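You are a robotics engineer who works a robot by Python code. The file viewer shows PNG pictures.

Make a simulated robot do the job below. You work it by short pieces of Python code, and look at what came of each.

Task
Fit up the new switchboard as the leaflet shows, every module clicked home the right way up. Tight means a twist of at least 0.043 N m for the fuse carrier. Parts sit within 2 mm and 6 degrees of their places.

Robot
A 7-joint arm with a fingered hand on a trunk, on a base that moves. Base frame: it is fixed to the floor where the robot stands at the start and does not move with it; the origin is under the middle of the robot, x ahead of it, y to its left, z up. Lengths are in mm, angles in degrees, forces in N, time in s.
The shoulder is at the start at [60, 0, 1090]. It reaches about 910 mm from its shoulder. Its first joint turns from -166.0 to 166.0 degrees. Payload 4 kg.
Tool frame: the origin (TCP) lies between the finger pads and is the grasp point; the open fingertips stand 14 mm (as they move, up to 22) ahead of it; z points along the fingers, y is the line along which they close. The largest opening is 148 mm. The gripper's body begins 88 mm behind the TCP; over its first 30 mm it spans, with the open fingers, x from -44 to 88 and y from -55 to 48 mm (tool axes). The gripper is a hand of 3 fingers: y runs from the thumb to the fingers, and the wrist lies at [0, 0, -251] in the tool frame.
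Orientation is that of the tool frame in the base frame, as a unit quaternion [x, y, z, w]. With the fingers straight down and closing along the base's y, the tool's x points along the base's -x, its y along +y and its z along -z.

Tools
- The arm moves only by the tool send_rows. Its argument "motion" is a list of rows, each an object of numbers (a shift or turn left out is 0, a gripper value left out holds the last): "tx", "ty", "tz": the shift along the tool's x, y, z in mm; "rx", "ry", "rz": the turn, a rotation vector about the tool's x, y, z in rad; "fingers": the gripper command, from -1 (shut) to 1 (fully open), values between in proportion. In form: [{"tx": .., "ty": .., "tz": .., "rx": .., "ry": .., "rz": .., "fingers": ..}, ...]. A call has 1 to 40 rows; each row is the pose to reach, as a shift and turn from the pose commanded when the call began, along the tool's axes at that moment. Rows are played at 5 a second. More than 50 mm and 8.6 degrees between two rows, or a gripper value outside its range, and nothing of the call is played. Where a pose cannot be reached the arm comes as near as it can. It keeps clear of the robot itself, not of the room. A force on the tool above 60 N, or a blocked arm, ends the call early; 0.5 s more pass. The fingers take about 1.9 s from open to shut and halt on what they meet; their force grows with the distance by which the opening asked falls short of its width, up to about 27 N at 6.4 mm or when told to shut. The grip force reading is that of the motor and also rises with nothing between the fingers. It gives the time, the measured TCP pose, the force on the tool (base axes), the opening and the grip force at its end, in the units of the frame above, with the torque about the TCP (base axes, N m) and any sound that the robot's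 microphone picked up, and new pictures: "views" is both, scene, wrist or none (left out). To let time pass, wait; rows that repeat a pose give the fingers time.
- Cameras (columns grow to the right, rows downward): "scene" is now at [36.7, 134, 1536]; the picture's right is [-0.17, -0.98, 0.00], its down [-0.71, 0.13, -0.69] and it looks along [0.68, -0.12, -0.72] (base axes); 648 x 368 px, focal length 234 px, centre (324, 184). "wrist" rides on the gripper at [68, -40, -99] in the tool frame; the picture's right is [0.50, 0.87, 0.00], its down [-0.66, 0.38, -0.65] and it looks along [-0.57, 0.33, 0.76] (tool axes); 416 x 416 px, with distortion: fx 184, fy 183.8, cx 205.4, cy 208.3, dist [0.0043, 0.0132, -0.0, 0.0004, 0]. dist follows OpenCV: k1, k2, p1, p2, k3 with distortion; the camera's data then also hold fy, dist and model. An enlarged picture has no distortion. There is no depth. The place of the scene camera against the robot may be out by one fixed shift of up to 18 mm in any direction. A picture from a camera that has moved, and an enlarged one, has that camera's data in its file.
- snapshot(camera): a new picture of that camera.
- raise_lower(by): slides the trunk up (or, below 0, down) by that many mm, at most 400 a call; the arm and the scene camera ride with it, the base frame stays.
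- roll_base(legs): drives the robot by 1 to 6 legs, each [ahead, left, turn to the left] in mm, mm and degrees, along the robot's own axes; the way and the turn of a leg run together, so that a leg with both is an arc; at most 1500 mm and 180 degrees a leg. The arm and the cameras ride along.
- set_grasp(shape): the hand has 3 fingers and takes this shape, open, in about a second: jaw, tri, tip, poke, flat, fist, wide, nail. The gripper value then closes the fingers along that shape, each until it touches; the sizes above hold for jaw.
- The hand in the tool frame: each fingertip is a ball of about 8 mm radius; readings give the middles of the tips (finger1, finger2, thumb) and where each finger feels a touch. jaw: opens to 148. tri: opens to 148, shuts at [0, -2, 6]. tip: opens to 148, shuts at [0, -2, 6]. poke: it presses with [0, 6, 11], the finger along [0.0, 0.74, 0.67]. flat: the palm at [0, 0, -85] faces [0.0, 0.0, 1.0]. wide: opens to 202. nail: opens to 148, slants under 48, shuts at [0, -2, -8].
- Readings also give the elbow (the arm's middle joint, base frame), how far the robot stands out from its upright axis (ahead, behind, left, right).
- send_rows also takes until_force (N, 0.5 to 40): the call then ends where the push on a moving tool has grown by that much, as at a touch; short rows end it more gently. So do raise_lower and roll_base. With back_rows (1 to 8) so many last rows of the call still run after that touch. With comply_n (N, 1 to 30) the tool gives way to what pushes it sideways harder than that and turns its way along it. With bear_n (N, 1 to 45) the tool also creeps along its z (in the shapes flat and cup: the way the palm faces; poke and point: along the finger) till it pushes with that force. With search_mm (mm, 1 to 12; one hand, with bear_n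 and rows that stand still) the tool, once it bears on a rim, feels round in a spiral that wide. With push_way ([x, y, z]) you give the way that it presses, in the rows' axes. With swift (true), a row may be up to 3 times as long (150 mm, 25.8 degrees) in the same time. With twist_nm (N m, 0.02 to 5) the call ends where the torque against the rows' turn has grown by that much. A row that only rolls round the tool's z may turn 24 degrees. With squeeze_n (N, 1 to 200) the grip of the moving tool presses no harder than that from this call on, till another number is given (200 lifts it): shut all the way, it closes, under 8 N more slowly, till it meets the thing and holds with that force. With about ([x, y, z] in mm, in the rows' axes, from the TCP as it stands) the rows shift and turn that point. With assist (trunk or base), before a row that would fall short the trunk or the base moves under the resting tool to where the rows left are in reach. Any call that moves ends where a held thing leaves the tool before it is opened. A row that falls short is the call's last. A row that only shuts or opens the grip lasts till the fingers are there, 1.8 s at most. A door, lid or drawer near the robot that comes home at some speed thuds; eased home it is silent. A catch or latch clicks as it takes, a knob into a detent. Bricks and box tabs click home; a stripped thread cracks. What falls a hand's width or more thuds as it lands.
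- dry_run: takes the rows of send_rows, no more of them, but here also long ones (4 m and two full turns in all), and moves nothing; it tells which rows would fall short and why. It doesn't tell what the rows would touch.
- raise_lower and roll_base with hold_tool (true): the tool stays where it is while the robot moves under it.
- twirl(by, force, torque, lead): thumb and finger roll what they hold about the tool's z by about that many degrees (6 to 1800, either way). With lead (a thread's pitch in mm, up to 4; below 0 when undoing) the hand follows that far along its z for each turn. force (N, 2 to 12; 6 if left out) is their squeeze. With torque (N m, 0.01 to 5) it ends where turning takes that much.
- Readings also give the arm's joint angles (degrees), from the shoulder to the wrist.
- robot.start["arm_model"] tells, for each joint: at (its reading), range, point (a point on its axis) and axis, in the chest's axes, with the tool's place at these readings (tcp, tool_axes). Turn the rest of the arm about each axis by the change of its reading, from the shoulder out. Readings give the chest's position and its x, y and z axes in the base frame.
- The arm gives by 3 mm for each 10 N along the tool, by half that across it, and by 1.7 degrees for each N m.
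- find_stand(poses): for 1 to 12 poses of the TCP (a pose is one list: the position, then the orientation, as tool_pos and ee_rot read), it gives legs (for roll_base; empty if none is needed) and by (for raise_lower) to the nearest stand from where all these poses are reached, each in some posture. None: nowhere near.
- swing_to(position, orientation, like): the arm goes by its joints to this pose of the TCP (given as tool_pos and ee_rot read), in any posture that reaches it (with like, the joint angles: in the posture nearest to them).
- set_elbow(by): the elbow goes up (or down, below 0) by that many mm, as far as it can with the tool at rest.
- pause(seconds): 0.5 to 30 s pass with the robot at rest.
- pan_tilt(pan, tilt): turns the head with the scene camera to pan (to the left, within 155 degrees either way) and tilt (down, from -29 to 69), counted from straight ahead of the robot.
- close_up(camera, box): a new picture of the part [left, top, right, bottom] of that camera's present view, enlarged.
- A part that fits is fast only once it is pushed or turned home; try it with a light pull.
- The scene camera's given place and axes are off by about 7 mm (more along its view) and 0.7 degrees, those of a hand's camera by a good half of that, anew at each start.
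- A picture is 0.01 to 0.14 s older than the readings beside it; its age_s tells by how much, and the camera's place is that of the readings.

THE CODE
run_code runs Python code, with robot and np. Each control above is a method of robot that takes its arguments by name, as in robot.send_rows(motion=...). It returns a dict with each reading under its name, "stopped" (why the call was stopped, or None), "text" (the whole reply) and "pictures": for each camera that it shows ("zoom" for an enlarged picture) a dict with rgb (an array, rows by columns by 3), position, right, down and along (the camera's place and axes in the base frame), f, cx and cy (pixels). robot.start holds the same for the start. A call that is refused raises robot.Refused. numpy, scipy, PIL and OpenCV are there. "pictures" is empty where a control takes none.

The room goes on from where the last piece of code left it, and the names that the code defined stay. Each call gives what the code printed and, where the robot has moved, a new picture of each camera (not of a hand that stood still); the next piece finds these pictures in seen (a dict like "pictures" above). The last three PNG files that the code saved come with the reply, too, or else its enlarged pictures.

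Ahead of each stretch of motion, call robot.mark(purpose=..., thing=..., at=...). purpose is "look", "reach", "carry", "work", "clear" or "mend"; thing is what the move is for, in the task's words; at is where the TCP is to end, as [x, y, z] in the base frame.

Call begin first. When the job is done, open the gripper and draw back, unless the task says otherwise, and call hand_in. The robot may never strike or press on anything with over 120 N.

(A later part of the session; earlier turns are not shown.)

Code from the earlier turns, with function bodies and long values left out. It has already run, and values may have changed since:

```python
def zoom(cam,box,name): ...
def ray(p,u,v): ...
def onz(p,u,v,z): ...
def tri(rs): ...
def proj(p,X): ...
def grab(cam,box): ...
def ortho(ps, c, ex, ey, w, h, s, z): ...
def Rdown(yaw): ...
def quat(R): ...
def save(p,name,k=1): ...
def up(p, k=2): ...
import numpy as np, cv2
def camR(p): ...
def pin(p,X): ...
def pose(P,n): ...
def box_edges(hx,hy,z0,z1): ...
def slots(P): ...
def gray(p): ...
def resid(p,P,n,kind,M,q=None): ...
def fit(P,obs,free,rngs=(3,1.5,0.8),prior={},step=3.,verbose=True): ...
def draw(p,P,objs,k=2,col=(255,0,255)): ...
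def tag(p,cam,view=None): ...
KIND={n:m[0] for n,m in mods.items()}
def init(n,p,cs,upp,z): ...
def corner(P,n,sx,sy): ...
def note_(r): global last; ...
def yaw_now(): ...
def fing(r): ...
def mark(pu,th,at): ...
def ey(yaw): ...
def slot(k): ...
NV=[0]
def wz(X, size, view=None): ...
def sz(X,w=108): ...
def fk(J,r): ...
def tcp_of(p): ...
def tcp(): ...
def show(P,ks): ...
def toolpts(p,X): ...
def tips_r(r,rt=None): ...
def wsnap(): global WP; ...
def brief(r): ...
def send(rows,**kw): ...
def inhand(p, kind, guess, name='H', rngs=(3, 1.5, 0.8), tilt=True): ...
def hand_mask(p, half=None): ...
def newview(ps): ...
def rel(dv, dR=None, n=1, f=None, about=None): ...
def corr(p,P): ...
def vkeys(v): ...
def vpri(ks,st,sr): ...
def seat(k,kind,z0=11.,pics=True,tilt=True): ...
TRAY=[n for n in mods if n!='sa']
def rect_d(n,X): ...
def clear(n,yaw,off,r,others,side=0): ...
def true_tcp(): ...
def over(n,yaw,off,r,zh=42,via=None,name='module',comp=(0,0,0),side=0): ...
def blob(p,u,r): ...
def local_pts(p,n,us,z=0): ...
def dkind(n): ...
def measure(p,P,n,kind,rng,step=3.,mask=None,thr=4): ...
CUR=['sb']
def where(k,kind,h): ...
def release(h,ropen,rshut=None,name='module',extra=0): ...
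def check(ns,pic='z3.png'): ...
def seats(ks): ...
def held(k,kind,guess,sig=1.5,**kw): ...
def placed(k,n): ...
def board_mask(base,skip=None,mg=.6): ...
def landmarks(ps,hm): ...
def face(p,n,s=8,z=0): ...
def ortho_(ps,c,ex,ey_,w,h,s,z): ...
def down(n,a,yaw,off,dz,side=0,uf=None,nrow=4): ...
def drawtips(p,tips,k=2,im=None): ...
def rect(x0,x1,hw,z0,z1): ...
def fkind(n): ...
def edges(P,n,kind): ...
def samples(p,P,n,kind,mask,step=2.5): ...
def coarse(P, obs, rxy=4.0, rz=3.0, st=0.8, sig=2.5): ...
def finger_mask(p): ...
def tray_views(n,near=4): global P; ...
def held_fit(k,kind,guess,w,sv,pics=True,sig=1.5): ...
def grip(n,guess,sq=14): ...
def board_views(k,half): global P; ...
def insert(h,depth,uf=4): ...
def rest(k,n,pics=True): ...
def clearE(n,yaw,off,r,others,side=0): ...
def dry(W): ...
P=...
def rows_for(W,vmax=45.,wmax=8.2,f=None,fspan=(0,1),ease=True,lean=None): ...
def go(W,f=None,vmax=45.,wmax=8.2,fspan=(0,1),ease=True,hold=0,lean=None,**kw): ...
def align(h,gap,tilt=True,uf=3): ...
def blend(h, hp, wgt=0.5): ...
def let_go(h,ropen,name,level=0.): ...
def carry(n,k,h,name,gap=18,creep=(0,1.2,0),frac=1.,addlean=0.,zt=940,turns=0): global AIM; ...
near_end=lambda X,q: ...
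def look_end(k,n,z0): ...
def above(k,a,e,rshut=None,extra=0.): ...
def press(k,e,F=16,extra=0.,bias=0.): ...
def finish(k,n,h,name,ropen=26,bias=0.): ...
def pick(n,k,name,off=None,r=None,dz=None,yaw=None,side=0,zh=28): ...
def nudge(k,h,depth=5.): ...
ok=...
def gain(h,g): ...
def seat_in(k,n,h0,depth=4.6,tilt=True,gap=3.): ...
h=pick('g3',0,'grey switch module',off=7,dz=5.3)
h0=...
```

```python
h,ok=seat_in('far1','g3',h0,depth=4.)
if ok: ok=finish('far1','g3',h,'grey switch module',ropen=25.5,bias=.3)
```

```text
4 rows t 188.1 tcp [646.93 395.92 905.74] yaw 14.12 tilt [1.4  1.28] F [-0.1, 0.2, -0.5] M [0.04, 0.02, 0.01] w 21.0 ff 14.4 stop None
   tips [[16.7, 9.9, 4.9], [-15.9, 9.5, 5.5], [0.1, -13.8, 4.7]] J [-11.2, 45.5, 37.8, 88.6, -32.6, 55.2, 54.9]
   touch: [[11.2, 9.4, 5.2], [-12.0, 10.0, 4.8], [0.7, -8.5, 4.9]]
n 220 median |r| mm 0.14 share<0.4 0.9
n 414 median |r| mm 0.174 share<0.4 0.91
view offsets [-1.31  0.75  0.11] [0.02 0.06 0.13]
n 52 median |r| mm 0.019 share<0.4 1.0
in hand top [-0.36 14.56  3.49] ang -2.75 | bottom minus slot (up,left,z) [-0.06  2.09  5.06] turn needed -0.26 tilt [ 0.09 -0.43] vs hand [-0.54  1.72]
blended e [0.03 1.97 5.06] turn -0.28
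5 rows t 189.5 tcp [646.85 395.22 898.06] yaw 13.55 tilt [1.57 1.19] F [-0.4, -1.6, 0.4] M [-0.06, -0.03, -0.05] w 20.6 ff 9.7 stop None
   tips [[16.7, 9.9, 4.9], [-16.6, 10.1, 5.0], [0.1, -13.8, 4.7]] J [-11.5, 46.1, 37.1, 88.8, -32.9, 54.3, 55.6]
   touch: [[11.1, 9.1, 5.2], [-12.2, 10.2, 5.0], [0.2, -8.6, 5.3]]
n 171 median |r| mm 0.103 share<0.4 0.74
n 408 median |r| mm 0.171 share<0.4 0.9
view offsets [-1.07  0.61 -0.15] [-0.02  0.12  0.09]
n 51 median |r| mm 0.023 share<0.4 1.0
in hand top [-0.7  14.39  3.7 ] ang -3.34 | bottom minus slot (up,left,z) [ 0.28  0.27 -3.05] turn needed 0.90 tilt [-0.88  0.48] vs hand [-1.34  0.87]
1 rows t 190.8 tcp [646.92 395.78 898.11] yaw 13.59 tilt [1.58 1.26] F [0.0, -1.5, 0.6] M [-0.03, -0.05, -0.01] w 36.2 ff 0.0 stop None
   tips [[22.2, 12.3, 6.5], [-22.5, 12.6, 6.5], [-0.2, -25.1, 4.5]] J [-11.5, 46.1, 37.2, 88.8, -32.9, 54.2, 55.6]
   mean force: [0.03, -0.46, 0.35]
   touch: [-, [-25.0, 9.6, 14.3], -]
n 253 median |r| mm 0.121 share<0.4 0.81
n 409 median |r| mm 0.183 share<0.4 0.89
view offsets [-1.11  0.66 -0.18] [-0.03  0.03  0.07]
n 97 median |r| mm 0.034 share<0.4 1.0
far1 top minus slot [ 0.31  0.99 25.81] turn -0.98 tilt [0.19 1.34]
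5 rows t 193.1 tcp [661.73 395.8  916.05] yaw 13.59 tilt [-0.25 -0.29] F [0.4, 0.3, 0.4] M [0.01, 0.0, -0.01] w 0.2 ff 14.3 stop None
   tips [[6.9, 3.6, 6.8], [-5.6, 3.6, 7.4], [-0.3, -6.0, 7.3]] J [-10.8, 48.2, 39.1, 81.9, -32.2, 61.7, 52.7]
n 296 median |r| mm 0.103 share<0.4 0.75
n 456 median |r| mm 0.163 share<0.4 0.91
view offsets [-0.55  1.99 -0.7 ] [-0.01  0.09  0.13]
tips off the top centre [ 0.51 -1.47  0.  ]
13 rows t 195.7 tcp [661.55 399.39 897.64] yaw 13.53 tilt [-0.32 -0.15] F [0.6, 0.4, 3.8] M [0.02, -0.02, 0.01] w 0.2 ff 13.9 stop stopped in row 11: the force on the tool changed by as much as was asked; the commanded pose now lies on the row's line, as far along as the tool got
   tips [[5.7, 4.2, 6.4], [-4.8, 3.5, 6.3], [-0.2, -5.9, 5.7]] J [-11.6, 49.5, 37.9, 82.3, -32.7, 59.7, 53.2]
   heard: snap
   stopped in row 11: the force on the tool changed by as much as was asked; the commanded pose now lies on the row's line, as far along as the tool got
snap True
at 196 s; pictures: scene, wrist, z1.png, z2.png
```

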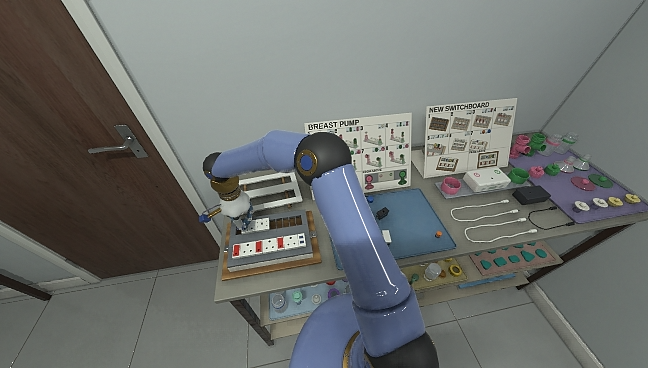

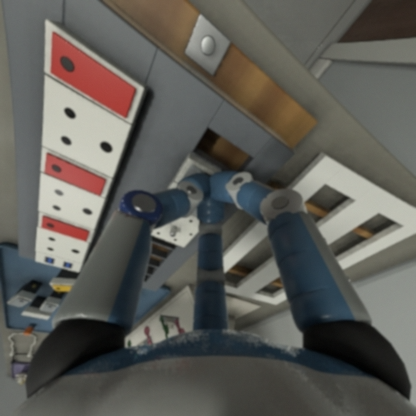

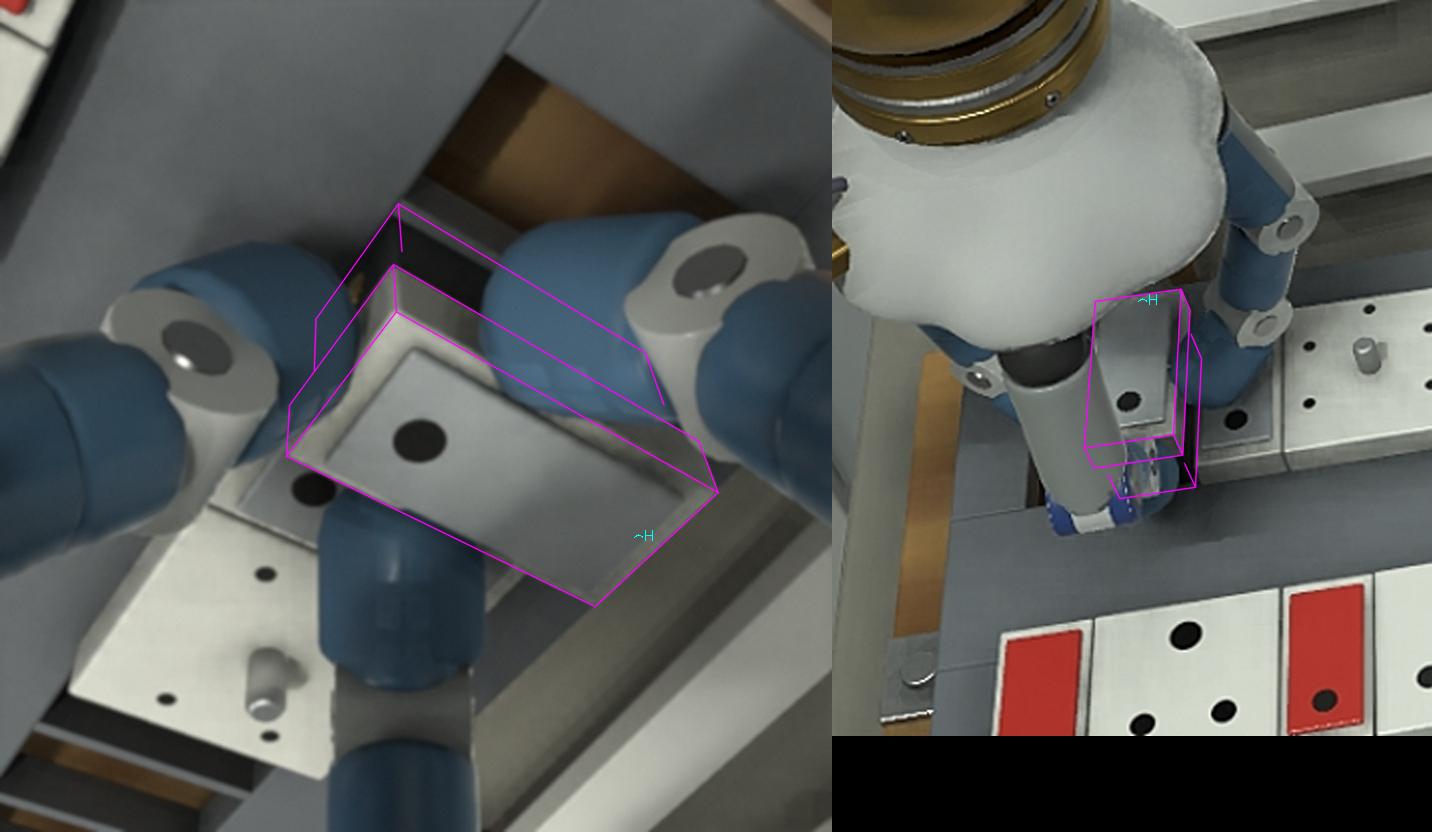

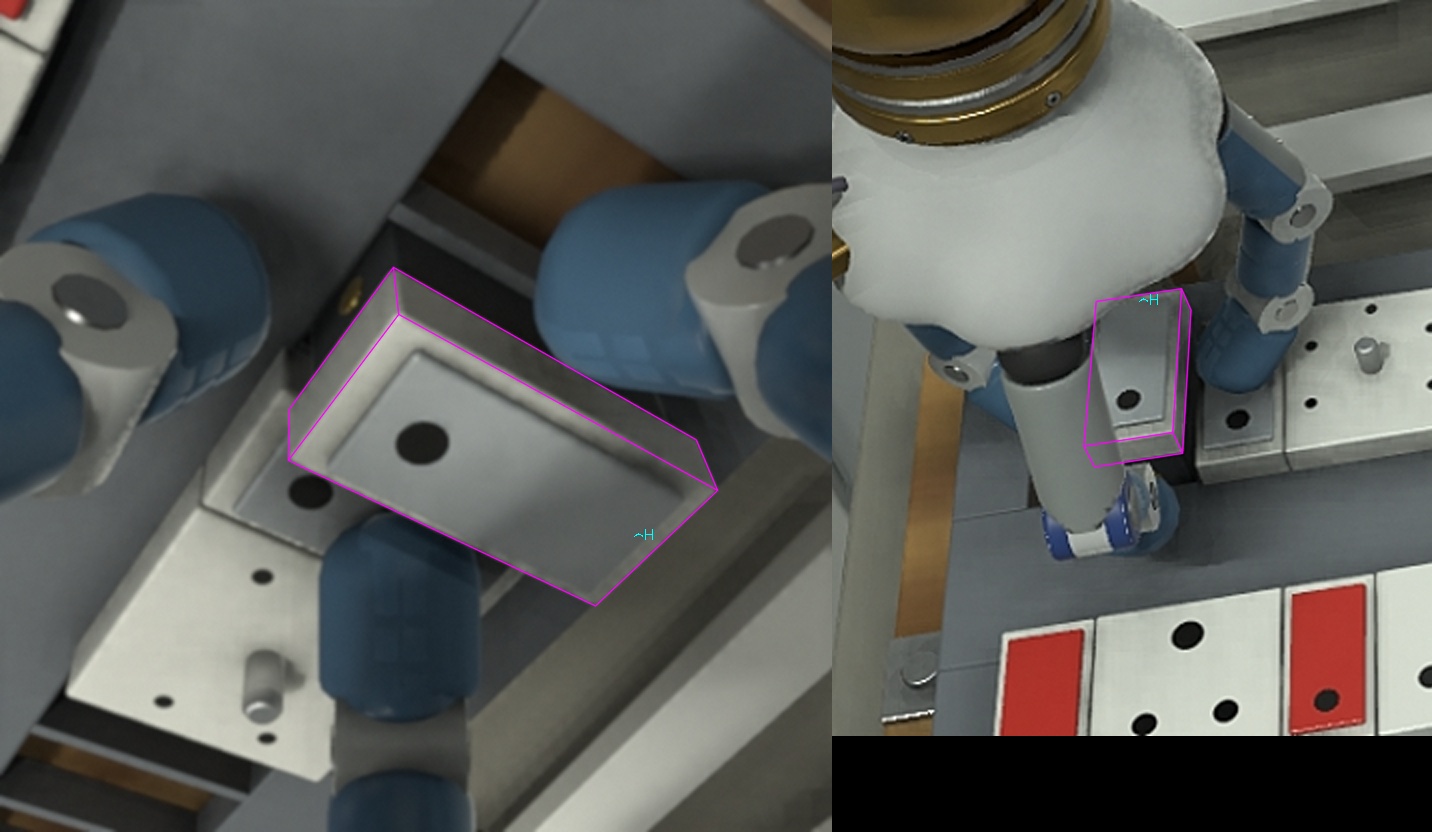

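```python
def pick(n,k,name,off=7,r=27.5,dz=5.3,yaw=None,side=0,zh=28,careful=False):
    CUR[0]=n
    if yaw is None: yaw=P[n+'.a']+k
    print(n,'yaw',yaw,clear(n,yaw,off,r,TRAY,side))
    a=over(n,yaw,off,r,zh=zh,name=name,side=side,comp=(-1.7,-.8,1.))
    w=wz(pose(P,n)[0],150);w['view']='n%d'%NV[0];w['tcp']=tcp();w['tips']=last['fingertips']
    M=measure(w,P,n,KIND[n],.8,2,finger_mask(w),thr=6);good=int((abs(resid(w,P,n,KIND[n],M))<.5).sum()) if len(M) else 0
    if good<(12 if n=='blk' else 20): print('MODULE NOT WHERE EXPECTED',good);return None
    def soft(a,gn):
        g=pose(P,n)[0]-off*ey(yaw)+side*ey(yaw+90);a=a.copy();a[:2]=g[:2]+(a[:2]-g[:2])*gn;return a
    if careful:
        top,a=down(n,soft(a,.7),yaw,off,20,side=side,nrow=2);top,a=down(n,soft(a,.85),yaw,off,dz,side=side,uf=3,nrow=3)
    else: top,a=down(n,soft(a,.65),yaw,off,dz,side=side,uf=3)
    if last['stopped'] is None and abs(top[0]+side)<3.2 and abs(top[2]-dz)<2 and abs(top[1]-off)<3.2:
        return grip(n,(0,top[1]+1.5,top[2]-.8,-k))
    print('NOT GRIPPING');return None
h=pick('g2',0,'grey switch module',off=6.5,r=26,side=-.3,careful=True)
if h is not None:
    h0=carry('g2','far0',h,'grey switch module',gap=20,creep=(0,1.8,0),addlean=1.,zt=944)
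```

```text
g2 yaw -99.06046204808993 [(48.2, 'wht', 3.3), (2.5, 'g1', 2.7), (17.8, 'g1', 2.3)]
16 rows t 199.4 tcp [606.97 -19.75 882.91] yaw -98.73 tilt [0.1  0.12] F [1.0, -0.2, 0.2] M [0.0, 0.04, 0.01] w 35.8 ff 0.1 stop None
   tips [[22.4, 12.8, 5.7], [-21.4, 13.1, 6.0], [-0.4, -26.7, 5.9]] J [26.7, 18.2, 11.4, 133.5, -7.1, 28.7, 99.5]
n 137 median |r| mm 0.095 share<0.4 0.99
view offset [ 0.56  0.42 -0.55] module moved [-0.03  0.04  0.02]
tcp minus aim [ 2.14 -2.2  -0.23]
2 rows t 200.3 tcp [603.72 -15.97 875.28] yaw -99.28 tilt [-0.    0.05] F [0.9, -0.4, -0.4] M [-0.01, 0.01, 0.03] w 35.8 ff 0.0 stop None
   tips [[22.4, 12.8, 5.7], [-21.4, 13.1, 6.0], [-0.4, -26.7, 5.9]] J [25.5, 19.2, 10.8, 134.1, -7.7, 27.1, 101.2]
n 136 median |r| mm 0.079 share<0.4 0.99
view offset [ 2.04  0.27 -0.52] module moved [-0.09 -0.   -0.11]
module top in tool [ 0.07  7.97 20.17] yaw err -0.22
3 rows t 201.4 tcp [602.44 -17.74 859.29] yaw -99.23 tilt [ 0.17 -0.01] F [0.0, 0.3, 0.4] M [0.02, 0.0, -0.01] w 35.8 ff 0.0 stop None
   tips [[22.4, 12.8, 5.7], [-21.4, 13.1, 6.0], [-0.4, -26.7, 5.9]] J [24.8, 21.5, 9.8, 134.7, -8.6, 24.2, 101.7]
n 112 median |r| mm 0.048 share<0.4 0.99
view offset [1.03 0.34 0.25] module moved [ 0.15  0.   -0.02]
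module top in tool [2.17 5.88 4.96] yaw err -0.17
1 rows t 202.3 tcp [602.7  -17.62 859.34] yaw -99.25 tilt [ 0.21 -0.02] F [0.5, 0.2, 0.5] M [0.03, 0.03, 0.0] w 23.9 ff 14.3 stop None
   tips [[17.6, 10.0, 6.1], [-16.0, 9.4, 6.4], [-0.2, -20.7, 5.9]] J [24.8, 21.5, 9.8, 134.7, -8.6, 24.2, 101.7]
   mean force: [0.1, 0.12, 0.25]
   touch: [[12.1, 9.5, 6.4], [-9.9, 8.7, 6.8], [-0.5, -13.9, 5.6]]
n 55 median |r| mm 0.018 share<0.4 0.96
in hand top [0.75 8.36 5.02] ang -2.42 | bottom minus slot (up,left,z) [ -54.52 -393.49  -43.39] turn needed 112.78 tilt [-0.32 -0.41] vs hand [-0.07  0.49]
lean [-1.48  0.03  0.  ] yaw -99.2502230403466 -> 13.528306121210953
16 rows t 206.1 tcp [645.51 418.75 924.84] yaw 13.86 tilt [1.32 0.46] F [-0.1, 0.1, -0.6] M [0.02, -0.01, 0.05] w 25.3 ff 14.2 stop None
   tips [[16.4, 9.3, 4.6], [-15.0, 7.8, 5.6], [0.3, -18.0, 4.4]] J [-15.0, 46.2, 37.1, 82.2, -30.9, 60.6, 54.7]
   touch: [[12.3, 9.4, 4.7], [-9.5, 8.6, 5.0], [-0.5, -12.0, 4.4]]
n 203 median |r| mm 0.148 share<0.4 0.88
n 424 median |r| mm 0.184 share<0.4 0.9
view offsets [-1.19  0.72 -0.1 ] [-0.06 -0.01  0.15]
n 80 median |r| mm 0.092 share<0.4 0.96
in hand top [ 0.72 10.89  3.79] ang -1.89 | bottom minus slot (up,left,z) [-0.91  2.76 23.5 ] turn needed -0.86 tilt [0.57 0.02] vs hand [-0.19  1.96]
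tcp minus aim [-1.31  2.5   2.27]
at 206 s; pictures: scene, wrist, z2.png, z1.png
```

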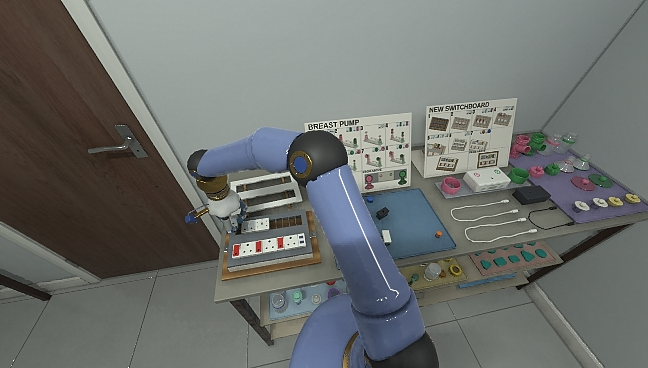

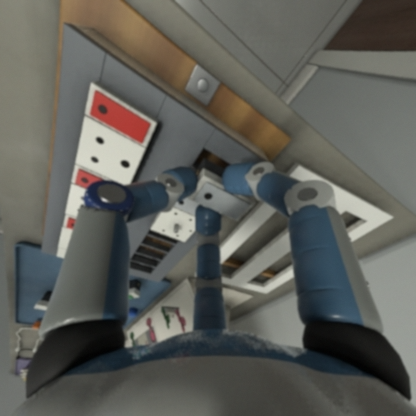

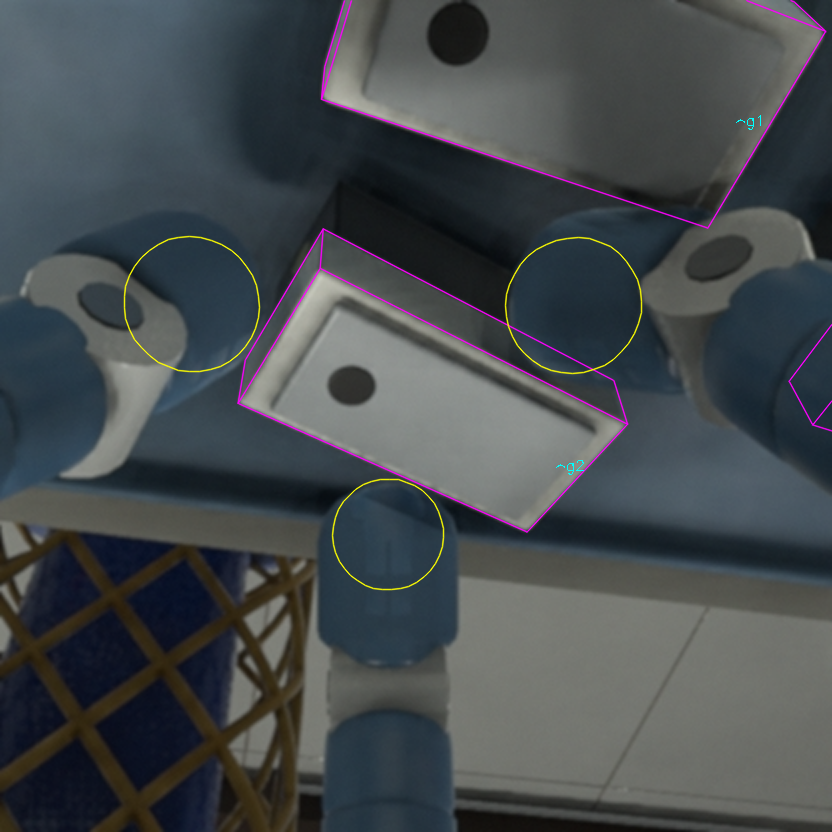

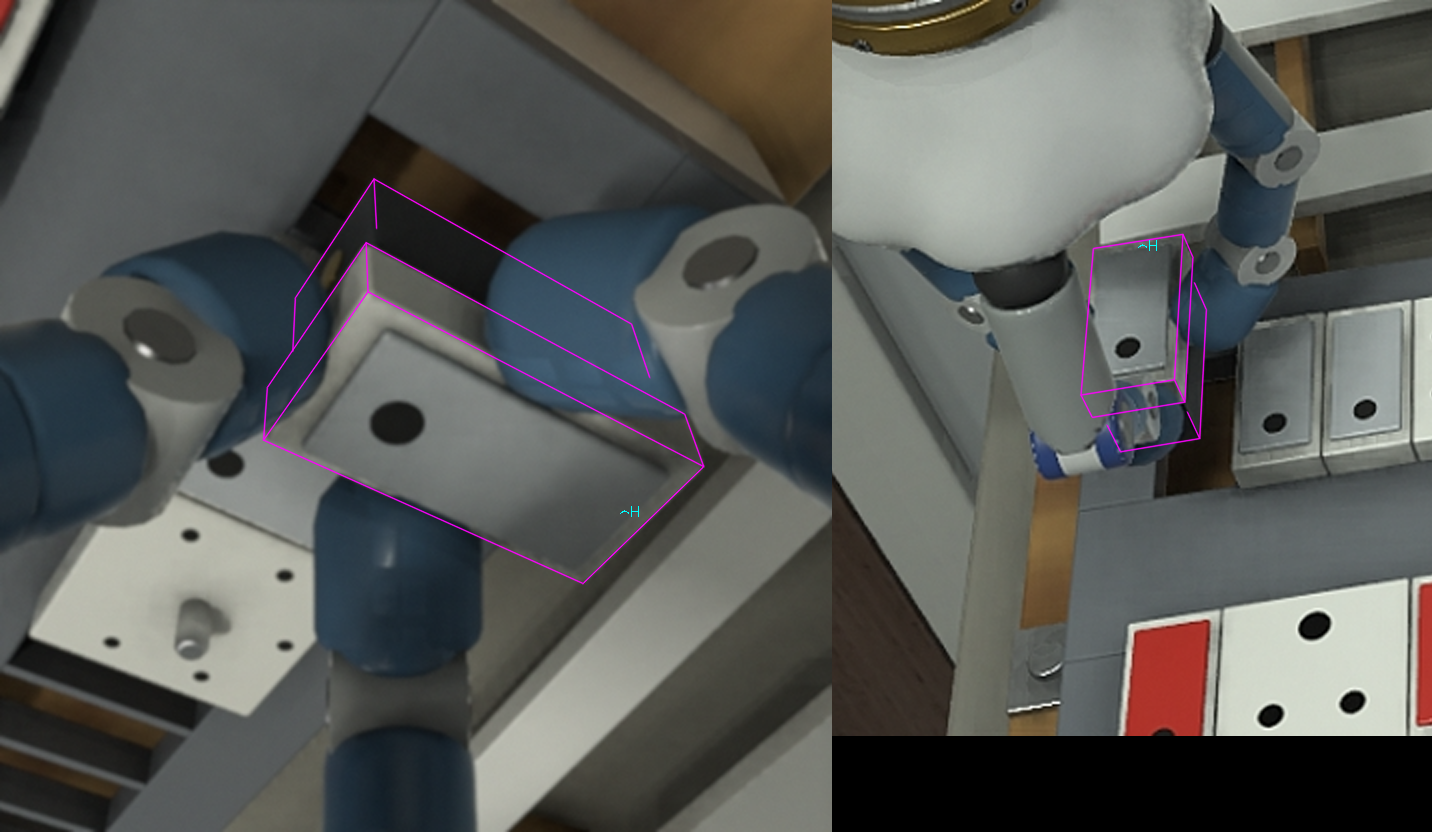

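```python
h,ok=seat_in('far0','g2',h0,depth=4.)
if ok: ok=finish('far0','g2',h,'grey switch module',ropen=25.5,bias=.3)
print(ok)
```

```text
4 rows t 207.5 tcp [644.41 417.63 902.68] yaw 13.01 tilt [1.23 0.4 ] F [-0.2, -0.5, -0.4] M [0.0, 0.02, 0.03] w 23.8 ff 14.0 stop None
   tips [[17.2, 9.7, 5.2], [-14.5, 9.6, 4.7], [0.0, -16.7, 4.5]] J [-15.5, 47.6, 35.7, 83.6, -31.6, 57.7, 56.2]
   touch: [[12.0, 10.2, 5.7], [-10.4, 9.0, 4.6], [-0.2, -11.2, 4.6]]
n 115 median |r| mm 0.158 share<0.4 0.77
n 412 median |r| mm 0.181 share<0.4 0.91
view offsets [-0.54  1.07  0.96] [-0.07  0.03  0.15]
n 55 median |r| mm 0.058 share<0.4 1.0
in hand top [ 0.25 11.72  4.76] ang -1.03 | bottom minus slot (up,left,z) [0.15 1.51 1.43] turn needed -0.88 tilt [-0.96 -0.02] vs hand [-0.15  0.32]
blended e [-0.26  1.5   1.43] turn -0.44
4 rows t 208.7 tcp [645.85 415.28 896.03] yaw 12.42 tilt [1.31 0.51] F [-0.2, 0.3, 2.0] M [0.05, 0.01, 0.01] w 24.0 ff 14.4 stop None
   tips [[17.2, 9.7, 5.2], [-14.5, 9.6, 4.7], [0.0, -16.7, 4.5]] J [-15.5, 47.9, 35.3, 84.0, -31.7, 56.9, 56.7]
   touch: [[11.4, 9.5, 4.7], [-10.5, 8.9, 4.7], [-0.4, -11.4, 4.4]]
n 137 median |r| mm 0.214 share<0.4 0.74
n 407 median |r| mm 0.171 share<0.4 0.92
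view offsets [-1.16  1.41  1.65] [-0.14  0.12  0.1 ]
n 55 median |r| mm 0.049 share<0.4 1.0
in hand top [ 0.68 11.6   4.05] ang -0.88 | bottom minus slot (up,left,z) [ 0.43  0.08 -3.8 ] turn needed -0.43 tilt [-0.94 -0.77] vs hand [0.52 0.45]
1 rows t 209.9 tcp [645.73 415.27 895.78] yaw 12.40 tilt [1.31 0.46] F [0.1, 0.2, 1.6] M [0.02, 0.0, 0.0] w 33.2 ff 0.0 stop None
   tips [[20.8, 11.4, 4.9], [-19.2, 10.9, 4.9], [0.0, -22.3, 5.6]] J [-15.6, 47.9, 35.2, 84.0, -31.7, 56.9, 56.7]
   mean force: [-0.36, 0.64, 1.71]
   touch: [-, [-19.2, 6.0, 13.6], -]
n 190 median |r| mm 0.182 share<0.4 0.84
n 389 median |r| mm 0.176 share<0.4 0.89
view offsets [-1.03  0.83  0.97] [-0.09 -0.02  0.14]
n 81 median |r| mm 0.038 share<0.4 1.0
far0 top minus slot [ 2.73 -0.39 24.96] turn 0.20 tilt [ 5.21 -1.12]
LEANS
False
at 210 s; pictures: scene, wrist, z1.png, z2.png
```

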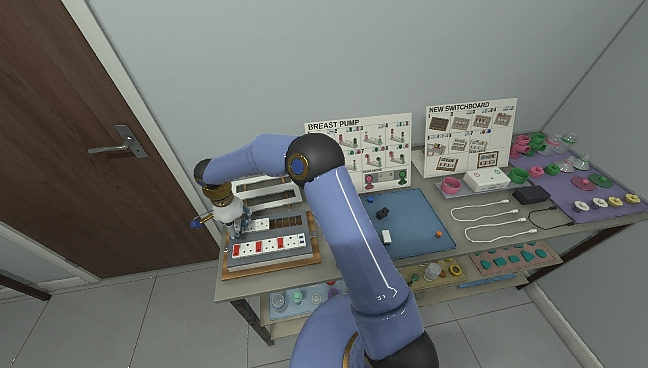

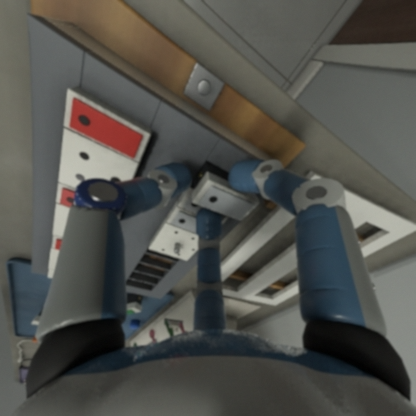

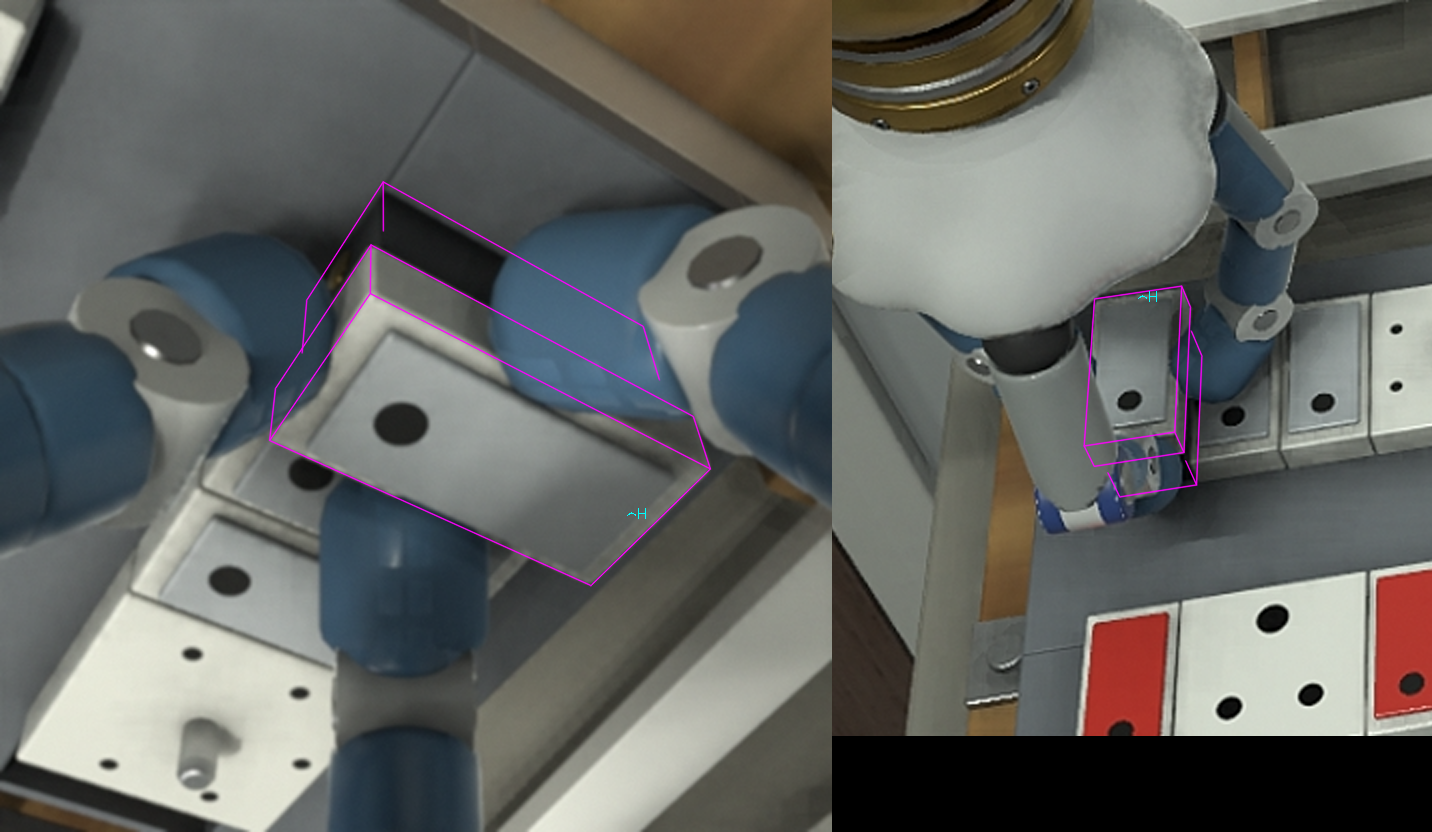

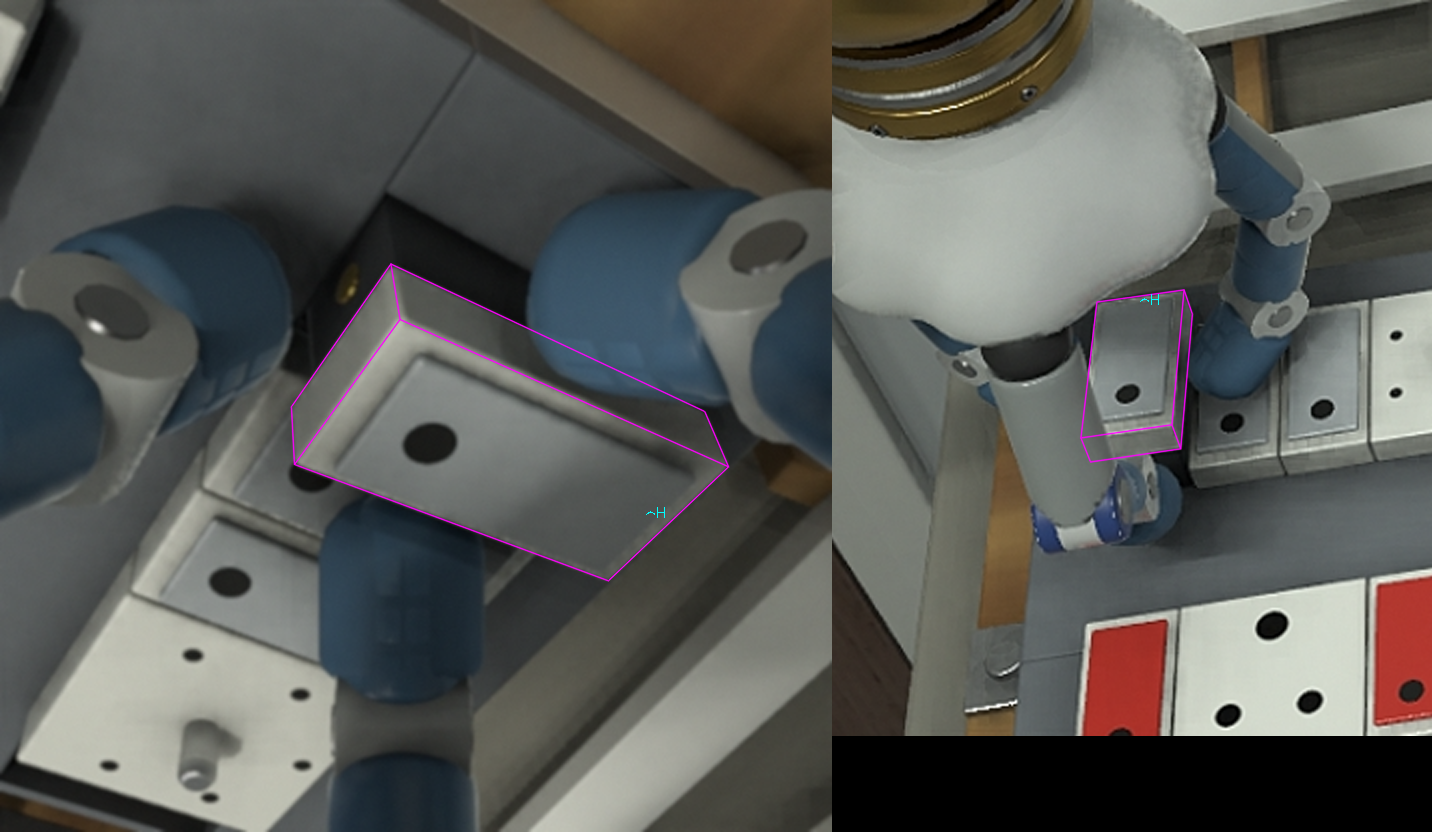

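```python
import inspect
e,a=rest('far0','g2',pics=False)
e2=np.array([.8,e[1],e[2]+.4])
above('far0',a,e2,extra=2.);ok=press('far0',e2,extra=2.,bias=.3);print('snap',ok)
if ok: placed('far0','g2')
save(sz(slot('far0')+[0,0,15],70),'z3.png',2)
```

```text
n 189 median |r| mm 0.184 share<0.4 0.84
n 389 median |r| mm 0.174 share<0.4 0.89
view offsets [-1.03  0.85  0.97] [-0.09 -0.02  0.14]
n 80 median |r| mm 0.034 share<0.4 1.0
far0 top minus slot [ 2.75 -0.39 24.95] turn 0.19 tilt [ 5.21 -1.1 ]
5 rows t 212.2 tcp [658.7  416.82 915.19] yaw 12.50 tilt [ 0.07 -0.32] F [0.6, 0.9, 0.4] M [0.01, 0.01, 0.04] w 0.0 ff 13.7 stop None
   tips [[5.7, 3.0, 6.3], [-5.5, 2.3, 5.4], [0.2, -5.3, 6.1]] J [-14.5, 49.4, 37.4, 78.5, -31.5, 62.8, 54.5]
n 197 median |r| mm 0.107 share<0.4 0.84
n 431 median |r| mm 0.165 share<0.4 0.92
view offsets [-1.22  0.93  0.39] [-0.06  0.09  0.13]
tips off the top centre [ 0.23 -2.32  0.  ]
14 rows t 215.1 tcp [656.08 419.63 896.78] yaw 12.50 tilt [ 0.01 -0.37] F [-0.5, -0.3, 4.1] M [0.0, 0.02, -0.05] w 0.0 ff 14.3 stop stopped in row 12: the force on the tool changed by as much as was asked; the commanded pose now lies on the row's line, as far along as the tool got
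   tips [[4.7, 4.1, 6.4], [-5.5, 2.3, 5.4], [0.2, -5.3, 6.1]] J [-15.6, 50.9, 36.2, 78.7, -32.0, 60.9, 55.1]
   heard: snap
   stopped in row 12: the force on the tool changed by as much as was asked; the commanded pose now lies on the row's line, as far along as the tool got
snap True
at 215 s; pictures: scene, wrist, z3.png
```

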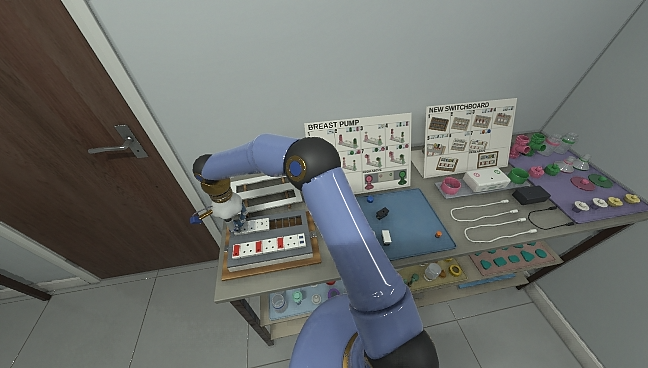

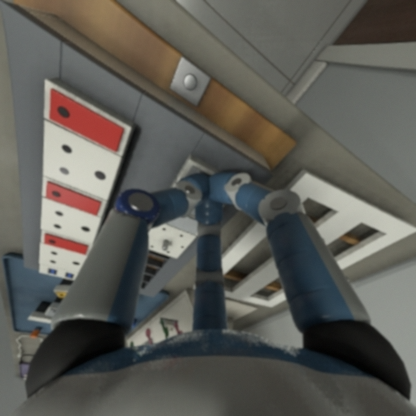

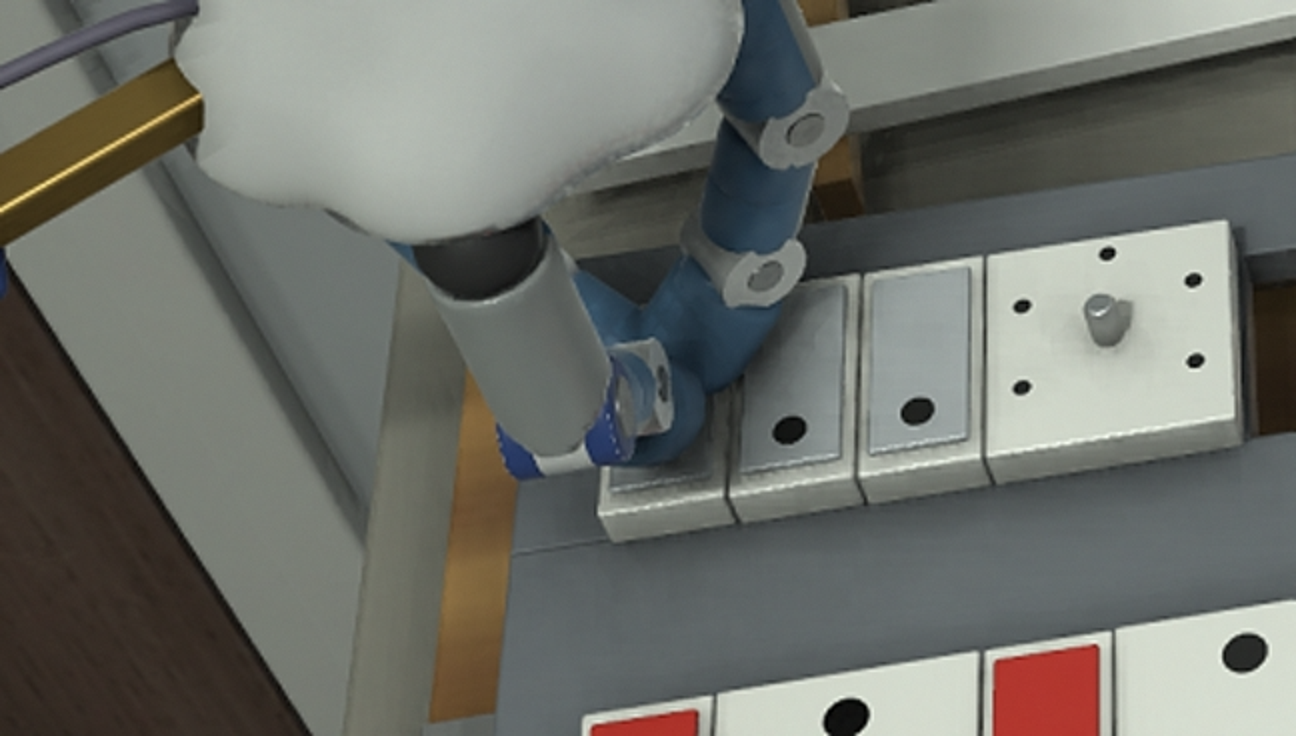

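```python
print(TRAY)
h=pick('g1',0,'grey switch module')
```

```text
['g1', 'yel', 'grn', 'blk', 'wht']
g1 yaw -87.75700041036798 [(31.9, 'wht', 4.3), (33.6, 'wht', 4.3), (40.2, 'yel', 4.3)]
15 rows t 218.6 tcp [648.51 -12.31 881.6 ] yaw -87.88 tilt [-0.29  0.46] F [0.2, 0.2, -0.3] M [-0.02, 0.01, 0.01] w 37.7 ff 0.2 stop None
   tips [[23.8, 12.9, 5.5], [-24.3, 13.3, 6.0], [0.6, -26.4, 6.5]] J [24.9, 23.3, 11.8, 125.0, -7.8, 32.7, 90.6]
n 103 median |r| mm 0.071 share<0.4 0.95
view offset [ 0.44  1.31 -0.38] module moved [ 0.07  0.12 -0.14]
tcp minus aim [ 0.25  1.05 -1.36]
4 rows t 219.9 tcp [646.37 -12.57 860.41] yaw -87.65 tilt [ 0.29 -0.06] F [-0.2, -0.4, -0.1] M [0.01, 0.0, 0.03] w 37.7 ff 0.0 stop None
   tips [[23.8, 12.9, 5.5], [-24.3, 13.3, 6.0], [0.6, -26.4, 6.5]] J [23.3, 26.0, 10.1, 125.9, -9.5, 28.5, 92.1]
n 88 median |r| mm 0.026 share<0.4 0.99
view offset [ 2.18  0.28 -0.22] module moved [-0.05 -0.22  0.16]
module top in tool [0.13 6.85 5.61] yaw err 0.11
1 rows t 221.0 tcp [646.39 -12.59 860.1 ] yaw -87.64 tilt [ 0.29 -0.06] F [0.4, -0.3, 0.5] M [-0.01, -0.03, -0.02] w 22.3 ff 14.2 stop None
   tips [[16.7, 9.1, 5.0], [-16.1, 8.4, 4.6], [0.1, -17.4, 5.5]] J [23.2, 26.1, 10.1, 125.9, -9.5, 28.5, 92.1]
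   mean force: [-0.01, 0.4, -0.05]
   touch: [[11.8, 9.3, 5.0], [-10.1, 8.6, 6.5], [-0.1, -12.6, 4.5]]
n 50 median |r| mm 0.017 share<0.4 1.0
in hand top [ 0.64 11.05  4.58] ang 0.92 | bottom minus slot (up,left,z) [  -9.79 -399.7   -42.18] turn needed 97.82 tilt [ 0.21 -0.79] vs hand [-0.6   0.82]
at 221 s; pictures: scene, wrist, z2.png, z1.png
```

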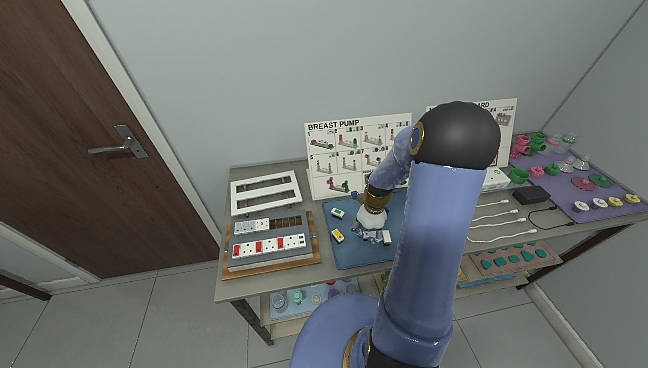

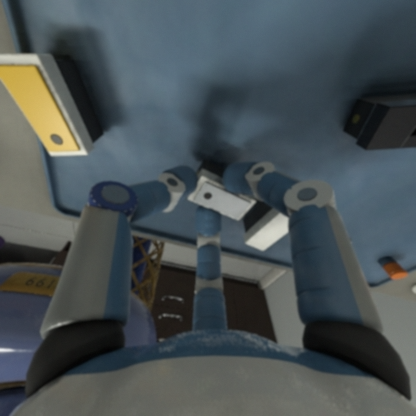

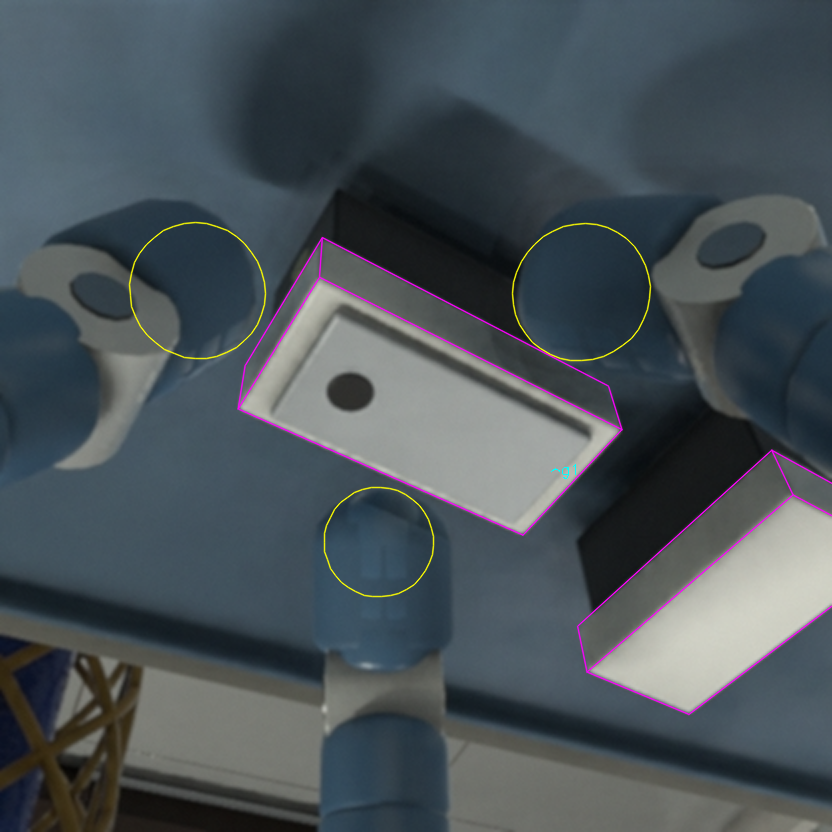

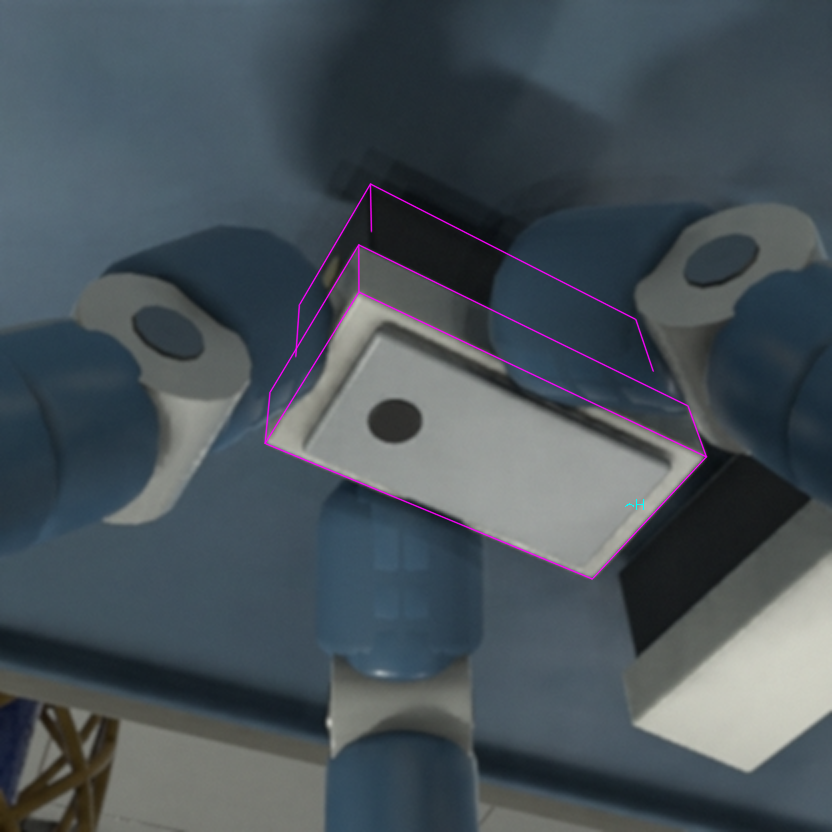

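```python
h0=carry('g1','far4',h,'grey switch module',gap=20,creep=(0,1.8,0),addlean=1.,zt=944)
```

```text
lean [-1.82  0.31  0.  ] yaw -87.64184299147887 -> 10.180928669825384
15 rows t 224.5 tcp [663.78 306.   920.19] yaw 10.01 tilt [1.61 0.75] F [-1.0, 0.9, -0.7] M [0.0, -0.01, 0.02] w 21.6 ff 13.5 stop None
   tips [[16.7, 9.1, 5.0], [-16.1, 8.4, 4.6], [-0.3, -14.9, 4.8]] J [-1.0, 36.6, 35.8, 100.1, -27.6, 50.4, 49.1]
   touch: [[12.7, 8.8, 5.2], [-11.3, 9.2, 5.5], [0.6, -9.8, 4.9]]
n 578 median |r| mm 0.147 share<0.4 0.91
n 443 median |r| mm 0.142 share<0.4 0.9
view offsets [-0.65  1.73 -0.41] [-0.14  0.01  0.09]
n 63 median |r| mm 0.06 share<0.4 0.87
in hand top [ 0.84 12.6   3.36] ang 0.31 | bottom minus slot (up,left,z) [-1.93  1.92 19.09] turn needed 0.79 tilt [ 0.02 -0.91] vs hand [0.48 1.76]
tcp minus aim [-1.31  0.89 -2.1 ]
at 224 s; pictures: scene, wrist, z1.png
```

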